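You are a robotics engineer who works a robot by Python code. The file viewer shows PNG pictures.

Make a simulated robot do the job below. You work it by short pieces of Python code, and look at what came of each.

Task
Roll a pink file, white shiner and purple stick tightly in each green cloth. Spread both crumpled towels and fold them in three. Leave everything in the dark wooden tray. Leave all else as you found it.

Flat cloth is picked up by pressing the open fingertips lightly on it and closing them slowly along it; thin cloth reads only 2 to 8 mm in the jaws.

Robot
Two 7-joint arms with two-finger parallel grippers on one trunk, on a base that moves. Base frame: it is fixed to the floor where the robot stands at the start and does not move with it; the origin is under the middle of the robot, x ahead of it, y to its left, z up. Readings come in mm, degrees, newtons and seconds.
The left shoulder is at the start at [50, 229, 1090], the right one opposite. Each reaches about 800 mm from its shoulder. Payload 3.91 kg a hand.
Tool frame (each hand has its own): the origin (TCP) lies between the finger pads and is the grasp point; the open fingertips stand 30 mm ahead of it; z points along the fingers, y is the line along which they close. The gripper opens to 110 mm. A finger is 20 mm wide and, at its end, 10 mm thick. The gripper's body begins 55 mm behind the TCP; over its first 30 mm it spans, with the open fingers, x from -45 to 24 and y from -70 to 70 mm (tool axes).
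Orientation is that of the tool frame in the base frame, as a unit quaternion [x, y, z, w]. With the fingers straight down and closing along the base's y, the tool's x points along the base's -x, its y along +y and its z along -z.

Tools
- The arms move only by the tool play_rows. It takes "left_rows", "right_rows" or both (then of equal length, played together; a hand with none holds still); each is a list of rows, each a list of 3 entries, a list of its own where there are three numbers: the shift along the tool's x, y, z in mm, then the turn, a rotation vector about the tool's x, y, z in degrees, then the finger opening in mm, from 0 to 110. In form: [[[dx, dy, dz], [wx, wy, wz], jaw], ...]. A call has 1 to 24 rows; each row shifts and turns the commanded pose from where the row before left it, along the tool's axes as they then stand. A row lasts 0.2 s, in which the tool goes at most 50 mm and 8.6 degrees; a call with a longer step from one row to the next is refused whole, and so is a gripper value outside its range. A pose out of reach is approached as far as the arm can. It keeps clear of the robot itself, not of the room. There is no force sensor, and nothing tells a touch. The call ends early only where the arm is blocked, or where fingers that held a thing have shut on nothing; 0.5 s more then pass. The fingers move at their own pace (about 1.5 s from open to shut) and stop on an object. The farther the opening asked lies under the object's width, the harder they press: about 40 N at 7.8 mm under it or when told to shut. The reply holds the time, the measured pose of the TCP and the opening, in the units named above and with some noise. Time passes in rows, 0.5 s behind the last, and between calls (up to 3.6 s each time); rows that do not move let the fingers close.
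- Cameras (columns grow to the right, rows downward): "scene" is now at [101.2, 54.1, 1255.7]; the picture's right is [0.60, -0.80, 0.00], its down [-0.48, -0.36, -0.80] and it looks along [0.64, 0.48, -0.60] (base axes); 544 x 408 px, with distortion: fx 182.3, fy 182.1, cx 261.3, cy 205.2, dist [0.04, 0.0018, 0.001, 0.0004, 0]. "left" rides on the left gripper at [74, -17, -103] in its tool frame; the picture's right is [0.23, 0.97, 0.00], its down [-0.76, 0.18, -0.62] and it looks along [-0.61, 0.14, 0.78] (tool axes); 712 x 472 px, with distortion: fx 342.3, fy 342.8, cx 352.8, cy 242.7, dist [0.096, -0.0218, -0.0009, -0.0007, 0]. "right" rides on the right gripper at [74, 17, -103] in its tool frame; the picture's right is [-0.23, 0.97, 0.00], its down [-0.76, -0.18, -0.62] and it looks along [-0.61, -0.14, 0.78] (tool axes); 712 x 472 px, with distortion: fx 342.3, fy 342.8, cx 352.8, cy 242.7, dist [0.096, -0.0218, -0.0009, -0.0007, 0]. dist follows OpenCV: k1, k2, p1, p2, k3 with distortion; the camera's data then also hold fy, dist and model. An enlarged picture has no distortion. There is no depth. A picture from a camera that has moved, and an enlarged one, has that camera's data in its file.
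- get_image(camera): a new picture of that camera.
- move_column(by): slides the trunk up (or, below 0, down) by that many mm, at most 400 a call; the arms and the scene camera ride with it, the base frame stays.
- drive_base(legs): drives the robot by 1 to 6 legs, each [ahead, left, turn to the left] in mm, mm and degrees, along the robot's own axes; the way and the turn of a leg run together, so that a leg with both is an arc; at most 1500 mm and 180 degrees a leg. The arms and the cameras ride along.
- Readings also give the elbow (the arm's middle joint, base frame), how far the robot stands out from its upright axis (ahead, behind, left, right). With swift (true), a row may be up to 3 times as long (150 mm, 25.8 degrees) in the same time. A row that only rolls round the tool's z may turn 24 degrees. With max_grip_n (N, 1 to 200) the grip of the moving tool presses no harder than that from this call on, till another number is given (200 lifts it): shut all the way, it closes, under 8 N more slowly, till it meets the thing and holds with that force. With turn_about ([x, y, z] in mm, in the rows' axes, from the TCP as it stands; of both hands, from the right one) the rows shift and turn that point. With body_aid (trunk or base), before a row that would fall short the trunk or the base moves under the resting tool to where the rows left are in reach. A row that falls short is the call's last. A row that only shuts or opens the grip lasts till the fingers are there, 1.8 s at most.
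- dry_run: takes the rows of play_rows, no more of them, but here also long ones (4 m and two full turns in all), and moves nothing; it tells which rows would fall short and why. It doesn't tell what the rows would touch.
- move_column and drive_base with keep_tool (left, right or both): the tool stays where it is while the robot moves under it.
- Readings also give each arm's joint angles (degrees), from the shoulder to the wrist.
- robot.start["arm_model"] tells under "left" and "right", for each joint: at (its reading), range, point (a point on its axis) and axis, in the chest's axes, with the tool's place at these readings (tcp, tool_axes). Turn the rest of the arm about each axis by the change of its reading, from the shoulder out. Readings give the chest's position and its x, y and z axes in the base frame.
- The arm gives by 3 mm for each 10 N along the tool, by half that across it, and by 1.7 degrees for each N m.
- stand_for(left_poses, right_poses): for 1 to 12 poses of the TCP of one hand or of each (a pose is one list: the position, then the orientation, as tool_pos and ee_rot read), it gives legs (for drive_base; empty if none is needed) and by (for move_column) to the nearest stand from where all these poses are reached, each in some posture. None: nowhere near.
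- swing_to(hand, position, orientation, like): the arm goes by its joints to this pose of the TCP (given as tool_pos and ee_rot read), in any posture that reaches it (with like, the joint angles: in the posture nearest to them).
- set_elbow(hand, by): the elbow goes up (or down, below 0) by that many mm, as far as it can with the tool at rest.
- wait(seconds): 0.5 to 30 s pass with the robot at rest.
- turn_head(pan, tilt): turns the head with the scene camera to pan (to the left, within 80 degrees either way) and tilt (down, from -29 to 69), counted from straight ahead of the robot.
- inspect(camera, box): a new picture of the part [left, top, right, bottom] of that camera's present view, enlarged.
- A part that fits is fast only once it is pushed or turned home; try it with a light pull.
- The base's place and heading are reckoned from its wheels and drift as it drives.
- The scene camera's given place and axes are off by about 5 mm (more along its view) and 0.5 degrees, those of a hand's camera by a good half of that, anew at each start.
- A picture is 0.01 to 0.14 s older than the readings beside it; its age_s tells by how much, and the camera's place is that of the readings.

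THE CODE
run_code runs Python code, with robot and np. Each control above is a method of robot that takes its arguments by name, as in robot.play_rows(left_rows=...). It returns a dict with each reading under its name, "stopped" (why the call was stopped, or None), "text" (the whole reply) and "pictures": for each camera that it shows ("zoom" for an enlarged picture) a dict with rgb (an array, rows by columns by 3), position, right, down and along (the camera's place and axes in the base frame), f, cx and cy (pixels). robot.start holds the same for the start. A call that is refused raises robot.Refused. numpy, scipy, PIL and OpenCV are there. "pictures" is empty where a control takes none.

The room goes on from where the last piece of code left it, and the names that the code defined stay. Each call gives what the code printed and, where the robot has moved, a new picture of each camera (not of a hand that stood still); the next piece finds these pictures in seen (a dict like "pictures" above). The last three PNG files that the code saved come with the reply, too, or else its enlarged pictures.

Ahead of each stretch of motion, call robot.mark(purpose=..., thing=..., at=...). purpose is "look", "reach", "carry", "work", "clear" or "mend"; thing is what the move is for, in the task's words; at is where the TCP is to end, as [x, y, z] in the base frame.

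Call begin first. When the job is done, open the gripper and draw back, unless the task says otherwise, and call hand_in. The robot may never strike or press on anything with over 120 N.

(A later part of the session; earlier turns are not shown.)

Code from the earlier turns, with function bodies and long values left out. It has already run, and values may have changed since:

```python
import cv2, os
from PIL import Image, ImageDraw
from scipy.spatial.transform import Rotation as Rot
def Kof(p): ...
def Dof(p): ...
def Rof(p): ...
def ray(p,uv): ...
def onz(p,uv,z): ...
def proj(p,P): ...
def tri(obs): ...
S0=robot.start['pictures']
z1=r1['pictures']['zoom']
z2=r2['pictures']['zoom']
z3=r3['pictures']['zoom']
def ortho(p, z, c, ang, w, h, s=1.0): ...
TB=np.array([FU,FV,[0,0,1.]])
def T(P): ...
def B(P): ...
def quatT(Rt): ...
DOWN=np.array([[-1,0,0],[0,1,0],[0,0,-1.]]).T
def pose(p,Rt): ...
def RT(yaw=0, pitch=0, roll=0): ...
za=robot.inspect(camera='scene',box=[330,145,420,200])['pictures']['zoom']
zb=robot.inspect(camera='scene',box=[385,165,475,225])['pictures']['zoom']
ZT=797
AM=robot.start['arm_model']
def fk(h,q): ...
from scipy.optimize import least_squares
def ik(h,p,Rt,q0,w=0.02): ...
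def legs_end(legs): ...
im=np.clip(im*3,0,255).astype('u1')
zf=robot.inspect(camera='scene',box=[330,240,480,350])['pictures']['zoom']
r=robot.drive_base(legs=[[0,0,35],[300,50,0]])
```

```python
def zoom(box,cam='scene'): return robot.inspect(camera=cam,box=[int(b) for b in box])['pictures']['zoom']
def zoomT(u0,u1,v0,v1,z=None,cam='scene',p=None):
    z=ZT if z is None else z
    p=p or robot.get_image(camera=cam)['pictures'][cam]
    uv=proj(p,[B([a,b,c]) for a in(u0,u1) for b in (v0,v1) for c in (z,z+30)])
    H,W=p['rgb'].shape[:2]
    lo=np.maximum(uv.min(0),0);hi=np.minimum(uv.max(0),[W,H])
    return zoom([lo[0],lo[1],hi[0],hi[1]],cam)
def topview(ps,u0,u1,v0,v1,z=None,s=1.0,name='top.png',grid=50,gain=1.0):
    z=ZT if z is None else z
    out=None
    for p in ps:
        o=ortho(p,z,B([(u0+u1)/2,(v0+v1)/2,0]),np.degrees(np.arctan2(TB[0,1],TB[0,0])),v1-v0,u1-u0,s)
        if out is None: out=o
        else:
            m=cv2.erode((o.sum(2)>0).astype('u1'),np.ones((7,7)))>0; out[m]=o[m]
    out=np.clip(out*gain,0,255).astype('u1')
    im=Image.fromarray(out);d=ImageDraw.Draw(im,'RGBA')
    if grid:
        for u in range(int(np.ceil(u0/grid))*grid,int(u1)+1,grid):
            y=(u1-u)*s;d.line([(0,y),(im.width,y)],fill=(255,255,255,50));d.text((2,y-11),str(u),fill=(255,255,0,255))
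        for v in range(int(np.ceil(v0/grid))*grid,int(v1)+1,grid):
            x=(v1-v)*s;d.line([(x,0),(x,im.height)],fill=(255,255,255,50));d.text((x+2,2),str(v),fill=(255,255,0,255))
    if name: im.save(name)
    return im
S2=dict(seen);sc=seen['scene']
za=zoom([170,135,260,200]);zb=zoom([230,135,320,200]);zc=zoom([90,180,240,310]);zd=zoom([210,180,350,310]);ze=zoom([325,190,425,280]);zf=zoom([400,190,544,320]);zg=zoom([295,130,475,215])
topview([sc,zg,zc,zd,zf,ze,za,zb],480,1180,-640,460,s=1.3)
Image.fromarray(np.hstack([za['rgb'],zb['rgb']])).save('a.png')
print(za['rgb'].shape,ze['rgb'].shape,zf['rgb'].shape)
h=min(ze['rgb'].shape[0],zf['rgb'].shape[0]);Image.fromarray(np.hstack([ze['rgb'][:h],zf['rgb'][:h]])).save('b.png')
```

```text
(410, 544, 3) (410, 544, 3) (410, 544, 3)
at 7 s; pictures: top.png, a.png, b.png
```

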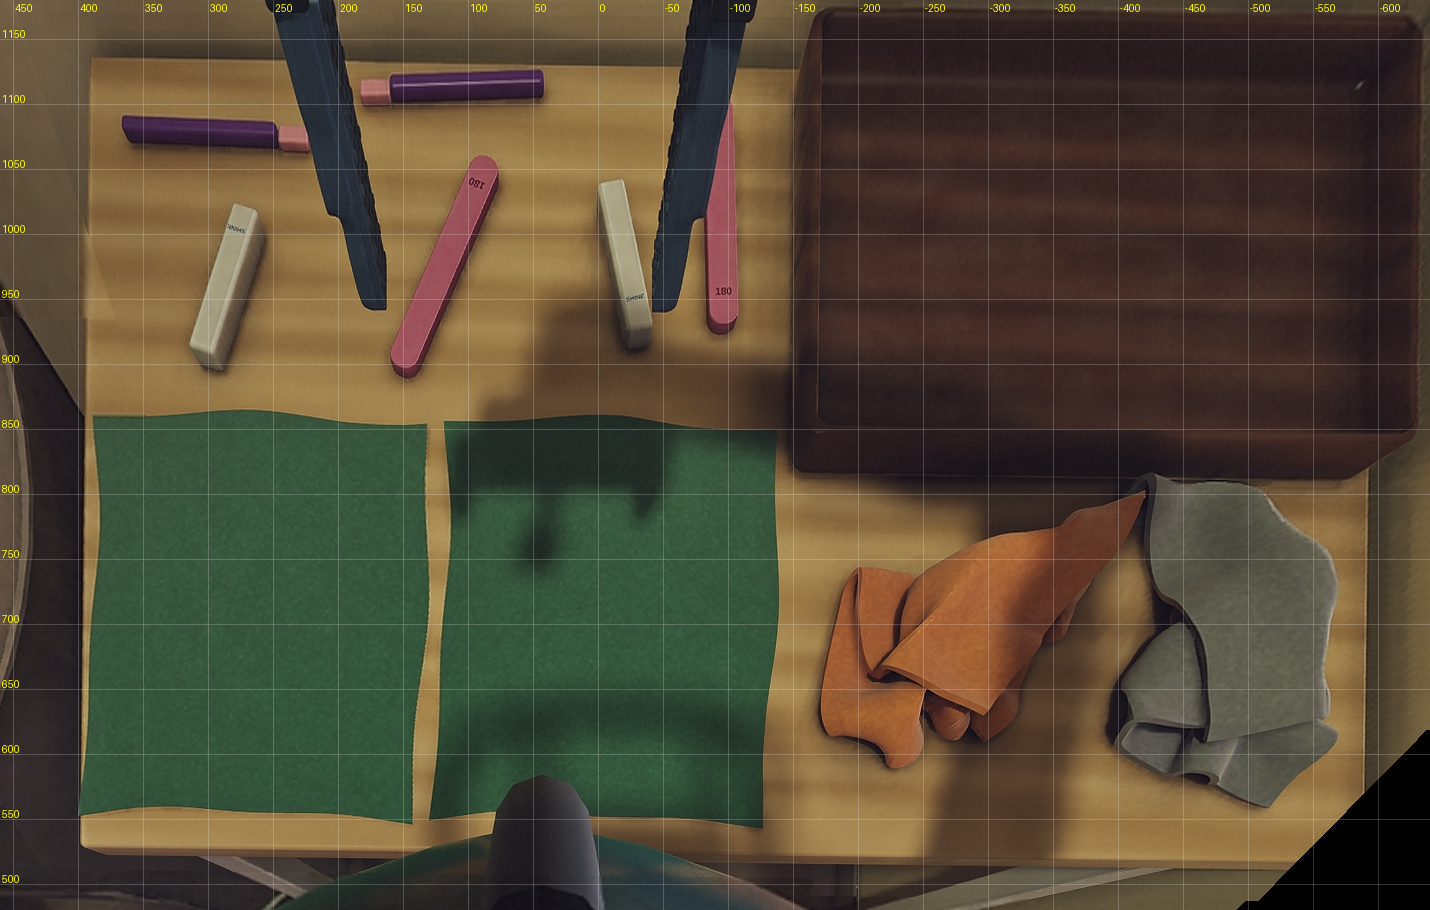

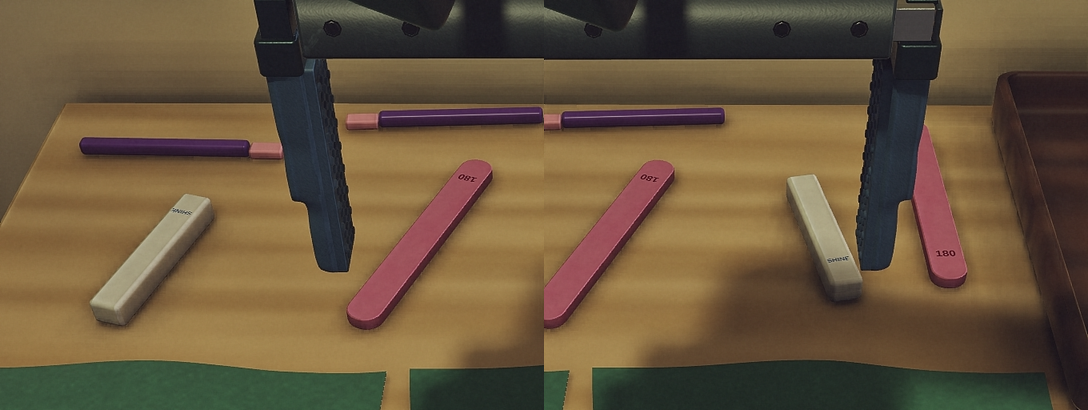

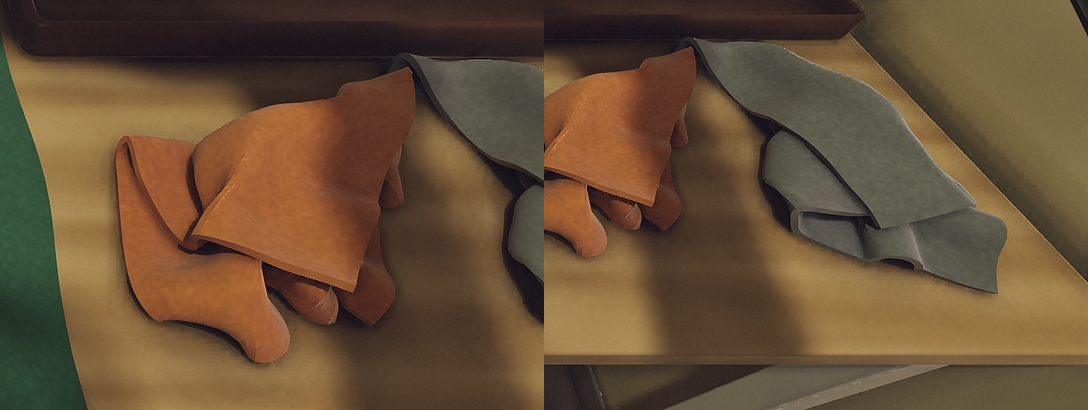

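```python
last=r
def legs_end(legs):
    x0=last['robot x, y, heading'];x=np.array(x0[:2],float);h=x0[2]
    for a,l,t in legs:
        c,s=np.cos(np.radians(h)),np.sin(np.radians(h));x+=np.array([c*a-s*l,s*a+c*l]);h+=t
    return T([x[0],x[1],0])[:2],round(h-35,1)
for u in (950,975,1000,1025,1050,1080):
  for v in (50,150,250):
    s=robot.stand_for(left_poses=[pose([u,v+229,830],DOWN)],right_poses=[pose([u,v-229,830],DOWN)])
    print(u,v,legs_end(s['legs']) if s['legs'] is not None else None,s['by'])
print(T(sc['position']),T(r['chest position']))
# table height from two far-apart scene views
for a,b in [((z1,(275,321)),(zc,None))]: pass
for nm,o1,P in [('c1 near right',(z1,(275,321)),[547,143]),('c2 near left',(z1,(288,319)),[549,130]),('c2 near right',(z2,(52,331)),[543,-127]),('c1 far right',(z3,(196,264)),[854,132]),('c2 far left',(z3,(211,263)),[856,119]),('c2 far right',(z3,(489,271)),[849,-137])]:
    X,e=tri([o1,(sc,proj(sc,B(P+[ZT])))]);print(nm,T(X),e)
print(T(tri([(S2['right'],(450,192)),(sc,proj(sc,B([854,132,ZT])))])[0]),T(tri([(S2['right'],(437,197)),(sc,proj(sc,B([856,119,ZT])))])[0]),T(tri([(S2['left'],(231,235)),(sc,proj(sc,B([860,389,ZT])))])[0]))
```

```text
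950 50 (array([371.6,  46.6]), -0.9) -100.0
950 150 (array([371.6,  46.6]), -0.9) -100.0
950 250 (array([371.6,  46.6]), -0.9) -100.0
975 50 (array([371.6,  46.6]), -0.9) -100.0
975 150 (array([371.6,  46.6]), -0.9) -100.0
975 250 None None
1000 50 None None
1000 150 None None
1000 250 None None
1025 50 None None
1025 150 None None
1025 250 None None
1050 50 None None
1050 150 None None
1050 250 None None
1080 50 None None
1080 150 None None
1080 250 None None
[ 407.3   44.  1238.7] [ 296.8   45.5 1090.1]
c1 near right [544.6 146.5 802.1] [4.7, 4.7]
c2 near left [545.8 133.  804.4] [4.5, 4.5]
c2 near right [ 536.3 -115.8  813.7] [4.6, 4.6]
c1 far right [840.3 136.6 808.4] [7.2, 7.2]
c2 far left [841.2 123.4 809.3] [6.9, 6.9]
c2 far right [ 819.  -120.7  822.4] [5.8, 5.8]
[829.5 124.1 821.2] [832.4 111.6 820.5] [854.5 384.1 803.7]
at 7 s; pictures: scene
```

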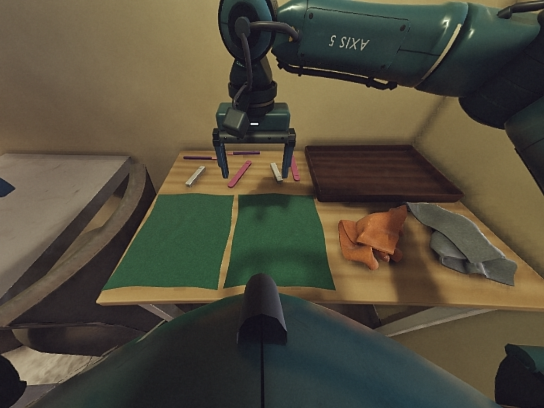

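```python
from scipy.spatial.transform import Slerp
CMD={};JAW={'left':110.,'right':110.}
def meas(h,r=None):
    r=r or last
    return T(r[h+'_tool_pos']),TB@Rot.from_quat(r[h+'_ee_rot']).as_matrix()
def sync(*hs):
    for h in hs or ('left','right'): CMD[h]=meas(h)
def ypr(Rt):
    e=Rot.from_matrix(Rt@DOWN.T).as_euler('ZYX',degrees=True);return np.array([e[0],-e[1],e[2]])
def show():
    for h in ('left','right'):
        p,Rm=meas(h);print(h,p,'ypr',ypr(Rm),'gap',last[h+'_finger_gap'],'err',p-CMD[h][0],'q',np.array(last[h+'_joint angles']).round(),'elb',T(last[h+'_elbow']).round())
    print('t',last['t'],'stopped',last['stopped'],'chest',T(last['chest position']))
def W(p=None,R=None,j=None,n=None,v=45): return dict(p=p,R=R,j=j,n=n,v=v)
def need(p0,R0,w):
    p1=p0 if w['p'] is None else np.array(w['p'],float);R1=R0 if w['R'] is None else w['R']
    rv=np.degrees(Rot.from_matrix(R0.T@R1).as_rotvec())
    n=max(1,int(np.ceil(np.linalg.norm(p1-p0)/w['v']-1e-6)),int(np.ceil(np.linalg.norm(rv)/8.3)),w['n'] or 0)
    return p1,R1,n
def expand(ws):
    # ws: {hand:[W,...]} equal length lists; segment i of both hands take the same rows
    cur={h:(CMD[h][0],CMD[h][1],JAW[h]) for h in ws};out={h:[] for h in ws}
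    for i in range(max(len(x) for x in ws.values())):
        seg={h:(ws[h][i] if i<len(ws[h]) and ws[h][i] else W()) for h in ws}
        tg={h:need(cur[h][0],cur[h][1],seg[h]) for h in ws};n=max(t[2] for t in tg.values())
        for h in ws:
            p0,R0,j0=cur[h];p1,R1,_=tg[h];j1=j0 if seg[h]['j'] is None else seg[h]['j']
            rv=Rot.from_matrix(R0.T@R1).as_rotvec()
            for k in range(1,n+1): out[h].append((p0+(p1-p0)*k/n,R0@Rot.from_rotvec(rv*k/n).as_matrix(),j1))
            cur[h]=(p1,R1,j1)
    return out
def torows(h,poses,start=None):
    p0,R0=start or CMD[h];rows=[]
    for p,Rm,j in poses:
        rows.append([[round(float(x),3) for x in R0.T@(p-p0)],[round(float(x),3) for x in np.degrees(Rot.from_matrix(R0.T@Rm).as_rotvec())],float(j)]);p0,R0=p,Rm
    return rows
def play(ps,**kw):
    global last
    N=len(next(iter(ps.values())));nc=int(np.ceil(N/24));i=0
    for c in range(nc):
        k=min(24,N-i)
        last=robot.play_rows(**{h+'_rows':torows(h,ps[h][i:i+k]) for h in ps},**kw)
        for h in ps: CMD[h]=ps[h][i+k-1][:2];JAW[h]=ps[h][i+k-1][2]
        i+=k
        if last['stopped']:
            print('STOPPED',last['stopped']);sync(*ps.keys());return False
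    return True
def go(left=None,right=None,**kw):
    return play(expand({h:w for h,w in (('left',left),('right',right)) if w}),**kw)
def dry(left=None,right=None):
    ws={h:w for h,w in (('left',left),('right',right)) if w};ps={}
    for h in ws:
        cur=(CMD[h][0],CMD[h][1]);L_=[]
        for w in ws[h]:
            p1,R1,_=need(cur[0],cur[1],w or W());cur=(p1,R1);L_.append((p1,R1,JAW[h]))
        ps[h]=L_
    n=max(len(x) for x in ps.values())
    for h in ps: ps[h]+=[ps[h][-1]]*(n-len(ps[h]))
    print(robot.dry_run(**{h+'_rows':torows(h,ps[h]) for h in ps})['text'])
def mark(pu,th,p): robot.mark(purpose=pu,thing=th,at=[float(x) for x in B(p)])
mark('reach','pink files',[780,50,1022])
last=robot.drive_base(legs=[[70,0,0]]);sync();show()
print(last['robot x, y, heading'])
dry(left=[W([965,120,900],RT(-22,8)),W([965,120,829],RT(-22,8)),W([900,200,900],RT(-45,0)),W([780,267,829],RT(-90,0))],right=[W([1000,-92,900],RT(0,8)),W([1000,-92,829],RT(0,8)),W([900,-50,900],RT(45,0)),W([780,-5,829],RT(90,0))])
```

```text
left [ 703.7  488.8 1055.2] ypr [-0.4 -0.1  0.5] gap 110.0 err [0. 0. 0.] q [ 13. 111.   0. 108. 114. -97.  18.] elb [ 415.  562. 1203.]
right [ 778.3   50.8 1022.4] ypr [-0.4  0.  -0.6] gap 110.0 err [0. 0. 0.] q [ 107.   13.  -88.   92.  -74.   96. -100.] elb [ 707. -237. 1179.]
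t 8.6 stopped None chest [ 366.5   44.4 1090.1]
[274.4, 247.8, 34.5]
left hand would fall short: row 1, 2, 3, 4 (row 1: joint 1, 2 at its end (1 is at the shoulder); short by 119.0 mm and 6.0 degrees; another posture of the arm reaches the last pose; with body_aid the robot looks for a place from which the rows are in reach)
right hand would fall short: row 4 (row 4: joint 7 at its end (1 is at the shoulder); short by 130.0 mm and 41.0 degrees; another posture of the arm reaches the last pose; with body_aid the robot looks for a place from which the rows are in reach)
at 9 s; pictures: scene, right, left
```

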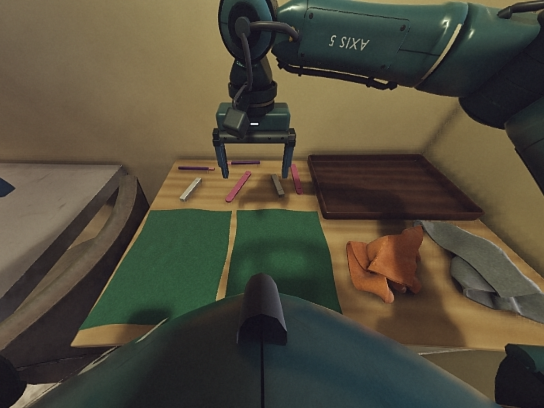

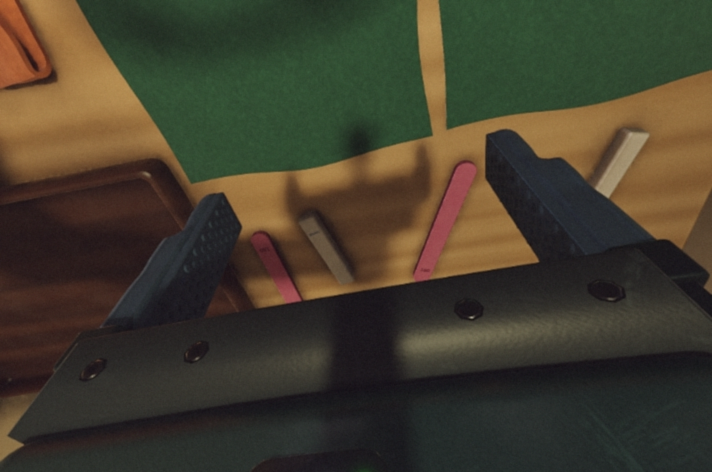

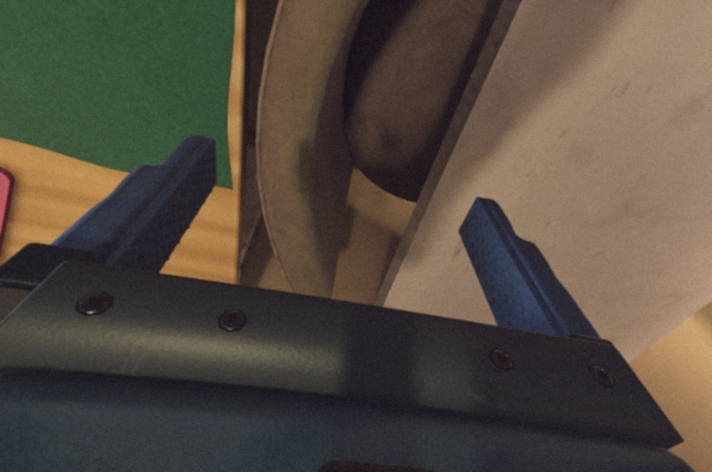

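```python
def chest():
    return T(last['chest position']),TB@np.array(last['chest axes']).T
def fkT(h,q):
    c,Rc=chest();p,Rm,pts,ax=fk(h,q);return c+Rc@p,Rc@Rm,c+pts@Rc.T
def ikT(h,p,Rt,q0,w=0.02):
    c,Rc=chest();return ik(h,Rc.T@(np.array(p,float)-c),Rc.T@Rt,np.array(q0,float),w)
def qn(h): return np.array(last[h+'_joint angles'],float)
for h,p,Rt,q0 in [('left',[900,190,950],RT(-22,5),[70,25,-60,70,60,-80,0]),('right',[900,-90,960],RT(0,5),[70,25,-60,70,60,-80,0]),('right',[900,-90,960],RT(0,5),[70,25,60,70,-60,-80,0])]:
    q,e=ikT(h,p,Rt,q0);print(h,q,e,fkT(h,q)[2][3])
    for s in np.linspace(0,1,9):
        a,b,pts=fkT(h,qn(h)+(q-qn(h))*s);print('    ',a+30*b[:,2],pts[3],pts[5])
S3=dict(seen)
# motion stereo with the right hand camera (same posture, base moved 70 mm)
for a,b in [((450,192),(447,129)),((437,197),(433,135))]:
    print(T(tri([(S2['right'],a),(S3['right'],b)])[0]))
print(T(tri([(S2['left'],(231,235)),(S3['left'],(232,188))])[0]))
```

```text
left [  75.3   28.3  -58.4   85.8   71.5 -108.3   28.4] 0.00645730895058736 [ 695.   401.6 1028.5]
     [ 703.5  489.4 1025.3] [ 415.9  562.1 1203.3] [ 704.1  487.2 1245.3]
     [715.  501.1 991.2] [ 421.   577.8 1148.9] [ 709.8  520.7 1210.3]
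     [735.  494.3 954.3] [ 440.9  582.6 1096.9] [ 728.   532.9 1170.8]
     [762.8 469.5 921.2] [ 473.7  576.3 1052.2] [ 757.7  522.2 1134.7]
     [795.4 428.8 896.9] [ 516.3  559.1 1018.7] [ 794.6  489.1 1108.5]
     [829.  376.2 884.6] [564.6 531.8 999.2] [ 832.4  435.8 1096.4]
     [859.7 315.9 885.2] [613.6 495.5 994.8] [ 863.9  365.8 1099.4]
     [884.7 252.3 897.6] [ 658.6  451.6 1005.3] [ 882.8  284.2 1115.3]
     [902.4 189.  920.1] [ 695.   401.6 1028.5] [ 884.6  196.2 1139.3]
right [  75.8   23.   -56.8   83.2   67.9 -111.7   50.1] 0.009544598458613015 [ 698.4 -293.9 1028.7]
     [778.4  50.2 992.4] [ 707.  -237.6 1178.9] [ 778.3   52.5 1212.4]
     [ 739.1  158.4 1032.6] [ 710.8 -244.6 1159.9] [ 791.1   40.6 1211. ]
     [ 747.8  225.6 1132.6] [ 713.2 -251.6 1140.8] [ 804.6   26.9 1207.9]
     [ 821.6  229.6 1230.9] [ 714.2 -258.6 1121.6] [ 818.6   11.4 1203.1]
     [ 933.5  176.8 1266.1] [ 713.8 -265.6 1102.5] [ 832.6   -5.8 1196.3]
     [1028.6   95.7 1214.8] [ 712.  -272.7 1083.6] [ 846.5  -24.7 1187.6]
     [1057.6   17.6 1103.7] [ 708.8 -279.7 1064.9] [ 859.8  -45.1 1176.8]
     [1006.2  -42.   991.2] [ 704.3 -286.8 1046.6] [ 872.2  -66.9 1164. ]
     [902.6 -90.  930.1] [ 698.4 -293.9 1028.7] [ 883.5  -89.9 1149.3]
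right [  72.7   20.9  -51.5   83.2   63.3 -115.    48.4] 0.04697990873288001 [ 698.3 -284.4 1013.9]
     [778.4  50.2 992.4] [ 707.  -237.6 1178.9] [ 778.3   52.5 1212.4]
     [ 739.   162.2 1034.7] [ 711.5 -243.2 1158.2] [ 790.1   42.  1211.7]
     [ 747.3  230.  1138.7] [ 714.3 -248.9 1137.3] [ 802.9   29.2 1209.5]
     [ 821.5  231.3 1240.5] [ 715.6 -254.7 1116.3] [ 816.6   14.2 1205.3]
     [ 934.4  174.9 1276.6] [ 715.3 -260.5 1095.3] [ 830.7   -2.9 1198.9]
     [1030.3   91.7 1223.1] [ 713.4 -266.4 1074.4] [ 844.8  -22.  1190.2]
     [1059.1   14.1 1108.6] [ 709.9 -272.3 1053.8] [ 858.7  -43.  1179. ]
     [1006.8  -43.5  993.2] [ 704.9 -278.3 1033.6] [ 871.7  -65.7 1165.4]
     [902.6 -90.  930.1] [ 698.3 -284.4 1013.9] [ 883.5  -89.9 1149.3]
[844.2 124.9 798.4]
[845.7 111.  800.7]
[854.4 384.2 805.2]
at 9 s; pictures: none, as the robot has not moved
```

```python
ZT=801
def swing(h,p,Rt,q0):
    global last
    q,e=ikT(h,p,Rt,q0);print(h,'like',q,round(e,2))
    last=robot.swing_to(hand=h,position=[float(x) for x in B(p)],orientation=[float(x) for x in quatT(Rt)],like=[float(x) for x in q])
    CMD[h]=(np.array(p,float),Rt)
mark('reach','pink file (right)',[880,-90,965])
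swing('right',[880,-90,965],RT(0,5),[80,30,-65,80,70,-100,45]);show()
mark('reach','pink file (left)',[900,150,950])
swing('left',[900,160,950],RT(-22,5),[80,28,-62,80,70,-100,28]);show()
```

```text
right like [  80.4   27.5  -64.4   88.8   76.  -107.9   55.5] 0.0
left [ 703.8  488.7 1055.5] ypr [-0.4 -0.1  0.5] gap 110.0 err [ 0.1 -0.1  0.3] q [ 13. 111.   0. 108. 114. -97.  18.] elb [ 416.  562. 1202.]
right [880.5 -90.9 964.6] ypr [-0.2  5.   0.1] gap 110.0 err [ 0.5 -0.9 -0.4] q [  82.   28.  -66.   89.   77. -107.   56.] elb [ 693. -318. 1057.]
t 14.5 stopped None chest [ 366.5   44.3 1089.8]
left like [  78.6   25.3  -63.5   84.    73.9 -105.6   31.7] 0.0
left [899.9 159.5 949.9] ypr [-21.8   5.    0.2] gap 110.0 err [-0.1 -0.5 -0.1] q [  79.   25.  -64.   84.   74. -106.   32.] elb [ 705.  385. 1042.]
right [880.5 -90.2 964.9] ypr [-0.2  5.  -0. ] gap 110.0 err [ 0.5 -0.2 -0.1] q [  82.   28.  -66.   89.   77. -107.   56.] elb [ 693. -318. 1057.]
t 18.0 stopped None chest [ 366.5   44.4 1089.6]
at 18 s; pictures: scene, right, left
```

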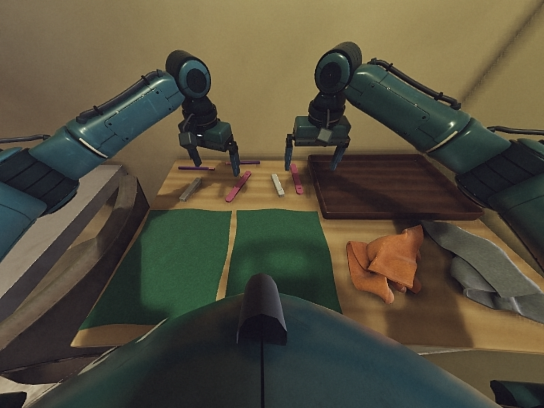

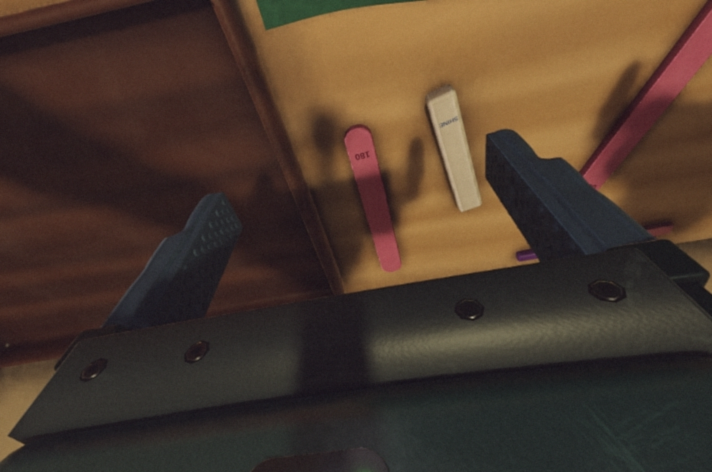

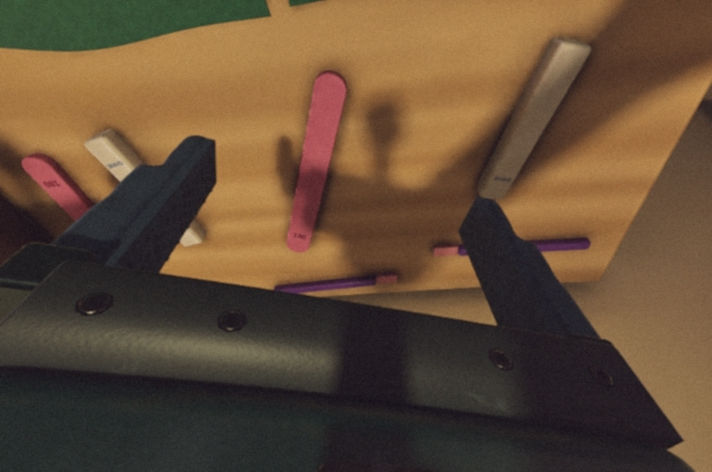

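```python
S4=dict(seen)
zl=zoom([230,40,620,310],'left');zr=zoom([300,70,540,280],'right');zl2=zoom([0,110,230,260],'left')
topview([zr,zl],840,1160,-160,420,z=807,s=2.2)
Image.fromarray(np.hstack([cv2.resize(x['rgb'],(712,472)) for x in (zl,zr)])).save('a.png')
print(zl['rgb'].shape)
Lp,Rp=S4['left'],S4['right']
for nm,a,b in [('180 text f2',(51,184),(362,156)),('shine text',(115,164),(449,122)),('stick2 end',(277,288),(517,256)),('stick2 tip',(397,279),(672,229))]:
    X,e=tri([(Lp,a),(Rp,b)]);print(nm,T(X),e)
X,e=tri([(S3['right'],(189,183)),(Rp,(266,29))]);print('c2 corner',T(X),e)
```

```text
(475, 712, 3)
180 text f2 [942.8 -93.1 804.5] [1.8, 1.8]
shine text [926.7 -24.2 814.4] [2.1, 2.1]
stick2 end [1099.7   42.3  802.9] [0.5, 0.5]
stick2 tip [1091.2  174.9  809.9] [2.5, 2.5]
c2 corner [ 837.3 -133.3  812. ] [3.2, 3.2]
at 18 s; pictures: top.png, a.png
```

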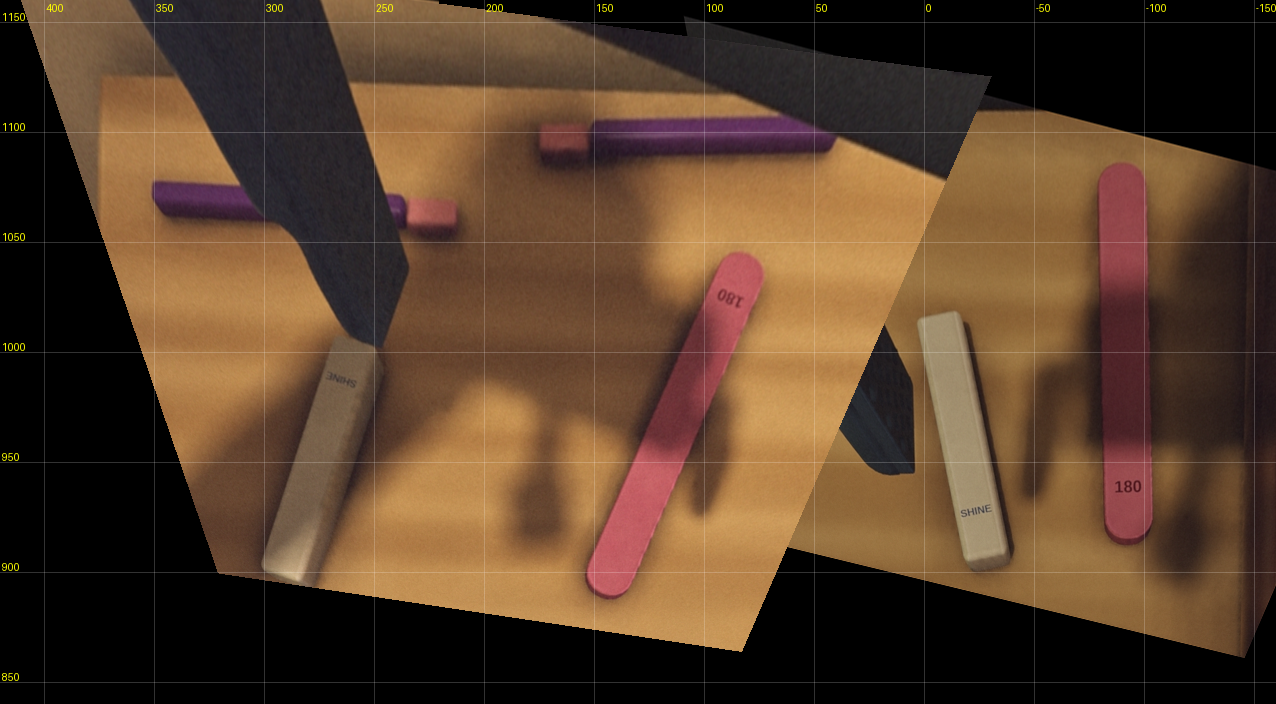

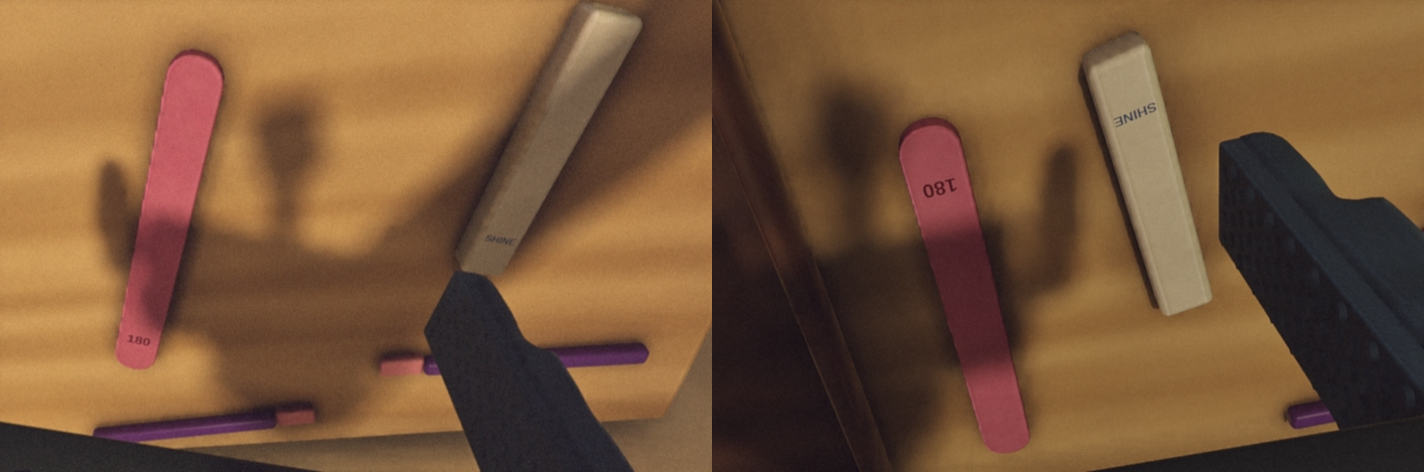

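```python
def tip(p,Rt,d=30): return np.array(p,float)-d*Rt[:,2]   # TCP for a fingertip-centre position
Rl=RT(-22.3,5);Rr=RT(1,5)
mark('reach','pink files',tip([969,113,801],Rl))
go(left=[W(tip([955,119,865],Rl),Rl,48,v=35),W(tip([966,114,828],Rl),v=25)],right=[W(tip([985,-91,865],Rr),Rr,48,v=35),W(tip([1000,-91,828],Rr),v=25)]);show()
zl=zoom([200,0,560,330],'left');zr=zoom([200,0,560,330],'right')
topview([zr,zl],860,1140,-160,220,z=805,s=3)
Image.fromarray(np.hstack([cv2.resize(x['rgb'],(712,472)) for x in (zl,zr)])).save('a.png')
```

```text
left [963.5 115.3 857.8] ypr [-22.4   5.1  -0.1] gap 47.8 err [-0.1  0.3 -0.1] q [ 76.  12. -72.  58.  69. -91.  21.] elb [ 719.  316. 1024.]
right [997.  -91.7 858. ] ypr [1.2 5.  0.2] gap 47.6 err [-0.3 -0.6  0.1] q [ 80.  12. -75.  47.  71. -88.  31.] elb [ 716. -236. 1040.]
t 19.7 stopped None chest [ 366.4   44.3 1090.6]
at 20 s; pictures: scene, right, left, top.png, a.png
```

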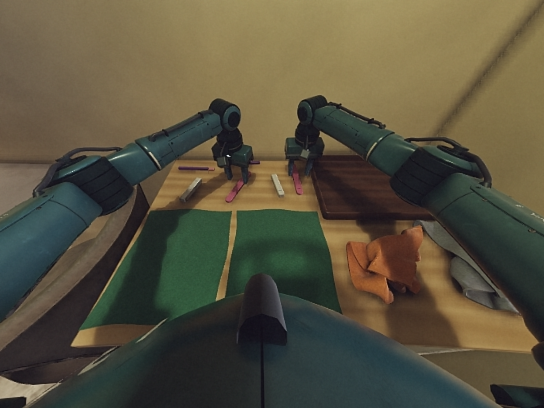

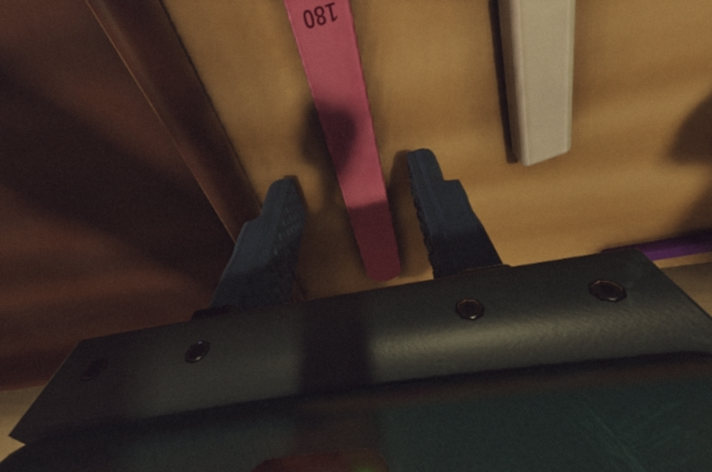

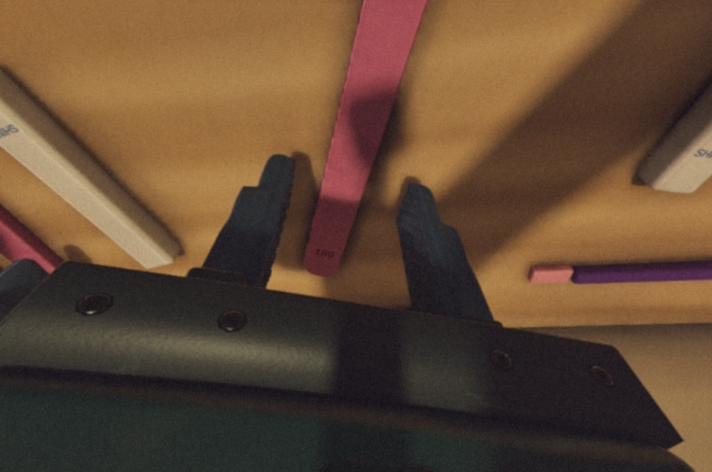

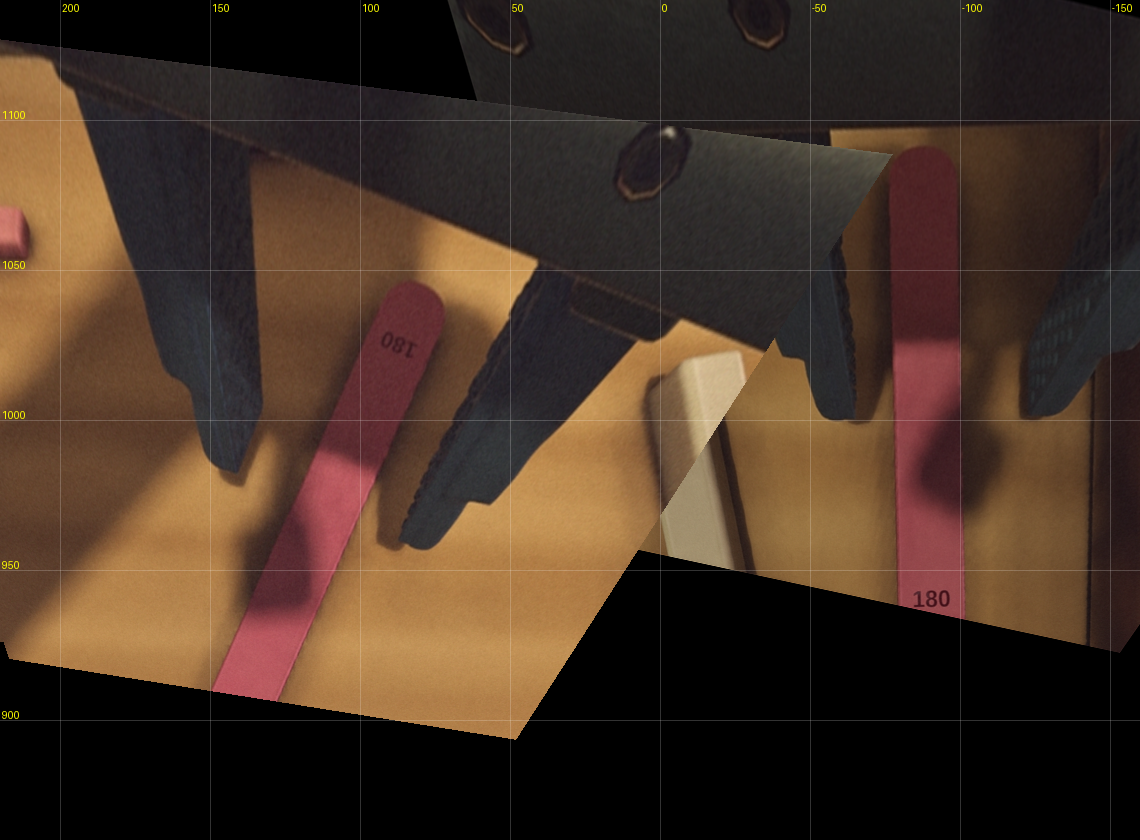

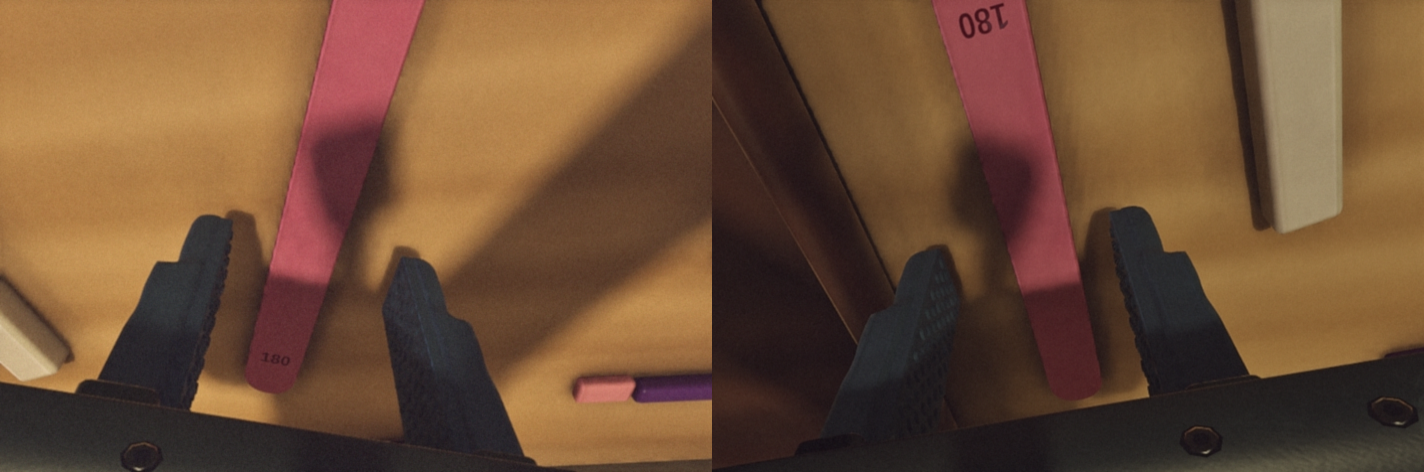

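```python
S5=dict(seen)
X,e=tri([(S4['right'],(362.5,156)),(seen['right'],(320,17))]);print(T(X),e)
X,e=tri([(S4['left'],(300,236)),(seen['left'],(324.5,253))]);print(T(X),e)
go(left=[W(tip([968,113,806],Rl),v=22),W(tip([968,113,800],Rl),v=6)],right=[W(tip([1002,-90,806],Rr),v=22),W(tip([1002,-90,800],Rr),v=6)]);show()
```

```text
[941.3 -91.6 803.7] [1.1, 1.1]
[1034.    84.9  796. ] [0.0, 0.0]
left [965.4 114.4 830.3] ypr [-22.4   5.1  -0.1] gap 47.8 err [-0.1  0.5  0.4] q [ 74.  11. -72.  56.  67. -88.  20.] elb [ 716.  310. 1012.]
right [999.7 -90.2 833.3] ypr [1.3 5.  0.1] gap 47.8 err [ 0.3 -0.1  3.4] q [ 78.  11. -75.  43.  70. -85.  30.] elb [ 715. -227. 1029.]
t 20.8 stopped None chest [ 365.8   44.4 1090.8]
at 21 s; pictures: scene, right, left
```

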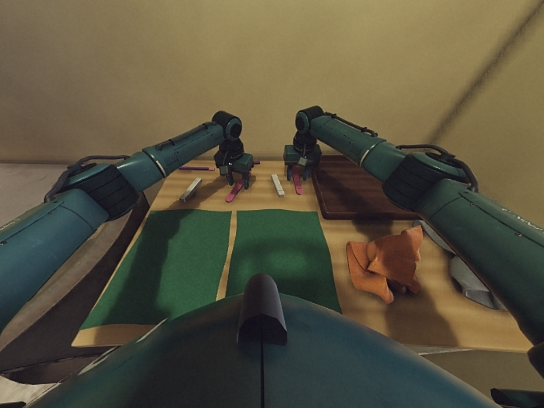

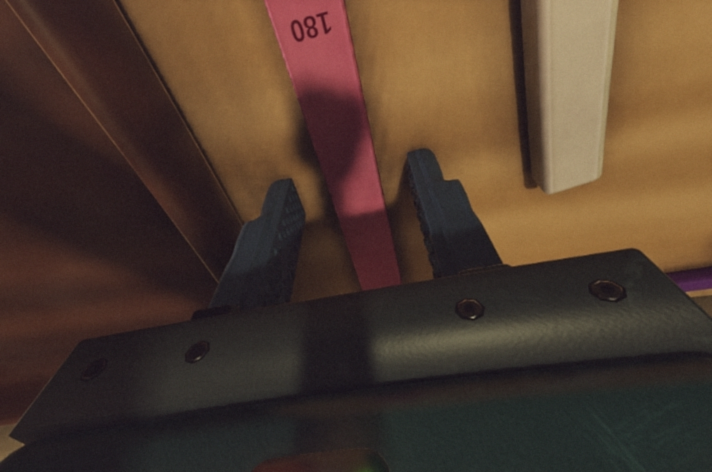

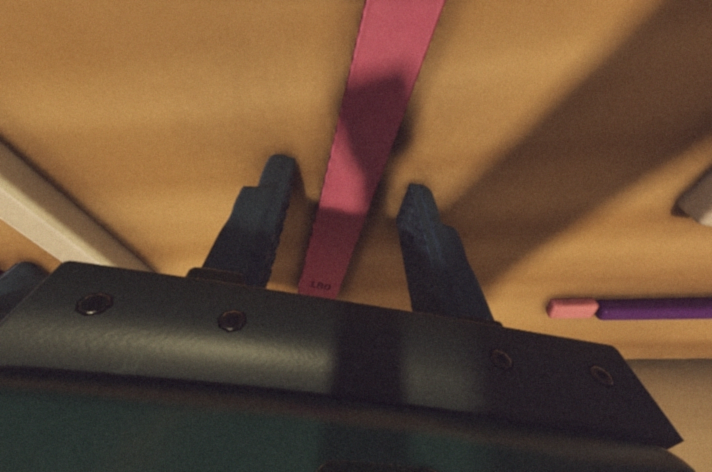

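```python
go(left=[W(tip([968,113,798],Rl))],right=[W(tip([1002,-90,804],Rr))]);show()
def drawtool(h,box=None,name=None):
    p=zoom(box or [230,110,480,280],h);im=Image.fromarray(p['rgb']);d=ImageDraw.Draw(im)
    P,Rm=meas(h);g=last[h+'_finger_gap']/2
    for s in(-1,1):
        pts=[proj(p,B(P+Rm@np.array(x))) for x in [(10,s*g,30),(10,s*(g+10),30),(-10,s*(g+10),30),(-10,s*g,30),(10,s*g,30),(10,s*g,0)]]
        d.line([tuple(x) for x in pts],fill=(255,255,0))
    return np.array(im.resize((712,472)))
Image.fromarray(np.hstack([drawtool('left'),drawtool('right')])).save('a.png')
```

```text
left [966.2 114.5 829.1] ypr [-22.2   5.1   0. ] gap 48.1 err [0.6 0.5 1.2] q [ 74.  11. -72.  56.  67. -88.  20.] elb [ 717.  310. 1011.]
right [999.5 -90.1 833.3] ypr [1.3 5.  0.1] gap 47.8 err [ 0.1 -0.  -0.6] q [ 78.  11. -75.  44.  70. -86.  30.] elb [ 716. -228. 1029.]
t 21.3 stopped None chest [ 366.2   44.3 1090.6]
at 21 s; pictures: scene, a.png
```

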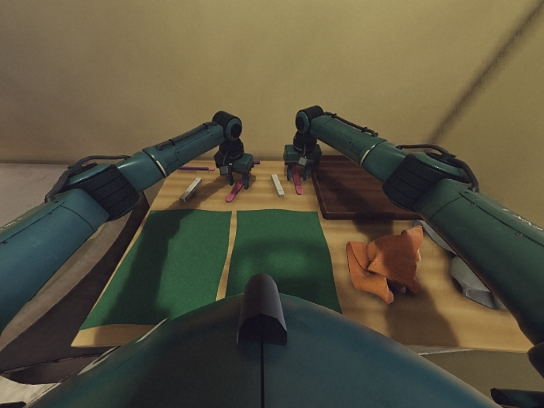

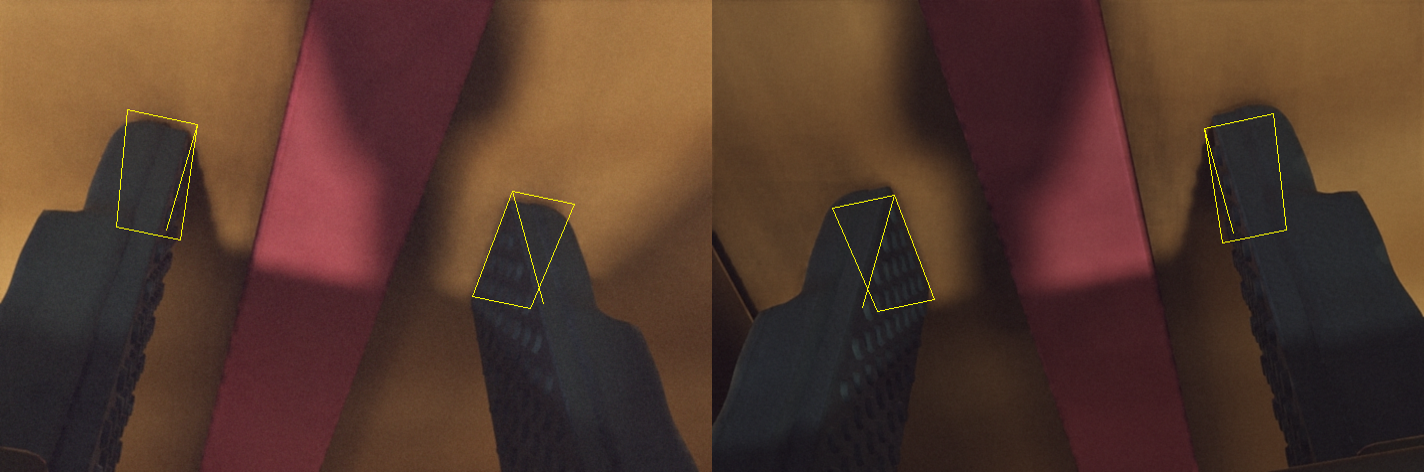

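```python
go(left=[W(tip([968,113,799.7],Rl),j=0,n=5)],right=[W(j=0,n=5)],max_grip_n=20);show()
sc=seen['scene']
zc=zoomT(530,900,130,420,p=sc);zd=zoomT(600,900,-160,140,p=sc)
ZT=800
topview([sc,zc,zd],500,950,-200,450,s=2)
```

```text
left [966.3 113.7 829.1] ypr [-22.2   5.    0. ] gap 21.1 err [ 0.7 -0.3 -0.5] q [ 74.  11. -72.  56.  67. -88.  20.] elb [ 716.  309. 1011.]
right [999.8 -90.  833.8] ypr [1.3 5.  0.1] gap 21.1 err [ 0.4  0.  -0.1] q [ 78.  11. -75.  44.  70. -86.  30.] elb [ 716. -228. 1030.]
t 23.7 stopped None chest [ 366.3   44.4 1090.7]
at 24 s; pictures: scene, right, left, top.png
```

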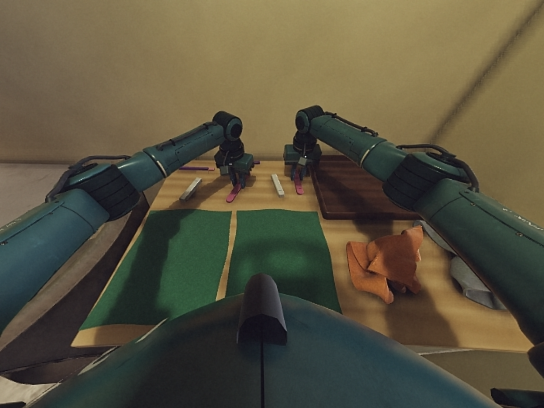

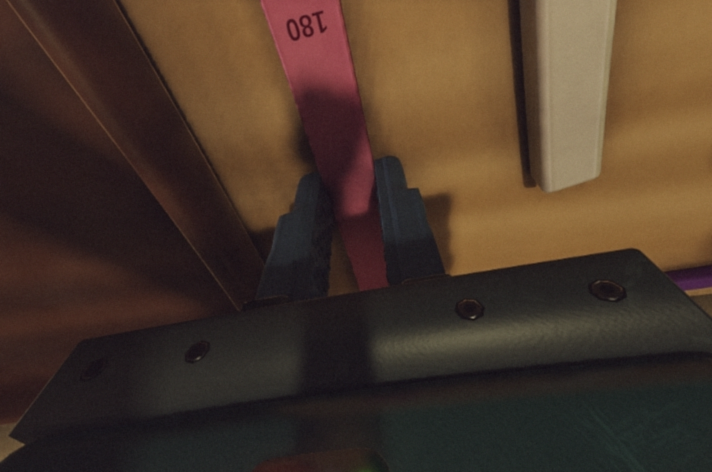

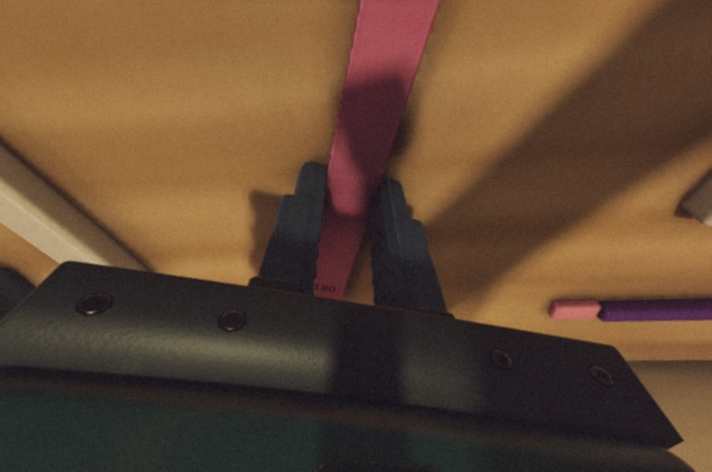

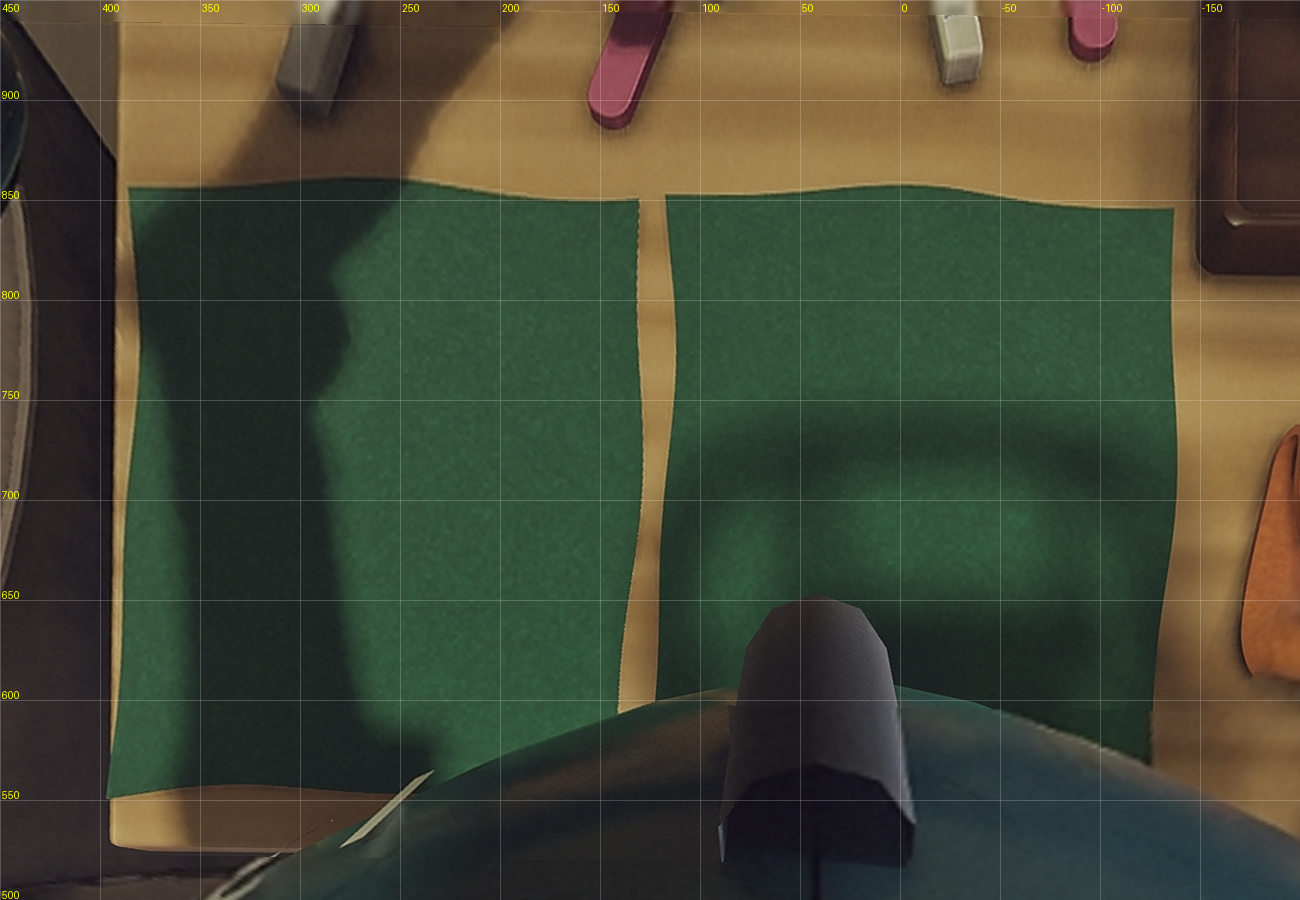

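```python
Rl2=RT(-91.5,5);Rr2=RT(88.5,5)
PL=np.array([762,256,0.]);PR=np.array([757,-11,0.])
def zz(p,z): return [p[0],p[1],z]
l=[W(tip([955,118,850],Rl),v=30),W(tip([860,190,875],RT(-55,5)),RT(-55,5)),W(tip(zz(PL,840),Rl2),Rl2),W(tip(zz(PL,812),Rl2),v=20),W(tip(zz(PL,803),Rl2),v=10)]
r_=[W(tip([990,-88,860],Rr),v=30),W(tip([870,-50,885],RT(45,5)),RT(45,5)),W(tip(zz(PR,845),Rr2),Rr2),W(tip(zz(PR,816),Rr2),v=20),W(tip(zz(PR,807),Rr2),v=10)]
dry(l,r_)
```

```text
every row is in reach
at 24 s; pictures: scene
```

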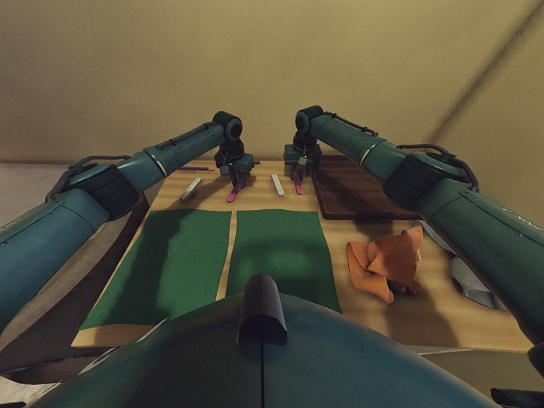

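```python
mark('carry','pink files',tip(zz(PR,807),Rr2))
go(l,r_);show()
```

```text
left [762.4 258.4 832.6] ypr [-91.3   5.1  -0. ] gap 21.1 err [ 0.3 -0.2 -0.3] q [ 63.  57. -71. 118.  78. -89. -33.] elb [ 589.  520. 1012.]
right [757.6 -13.8 836.7] ypr [88.2  5.  -0.1] gap 21.1 err [ 0.6 -0.2 -0.2] q [ 70.  28. -79. 110.  74. -92. -10.] elb [ 678. -318.  996.]
t 27.6 stopped None chest [ 366.3   44.4 1090.4]
at 28 s; pictures: scene, right, left
```

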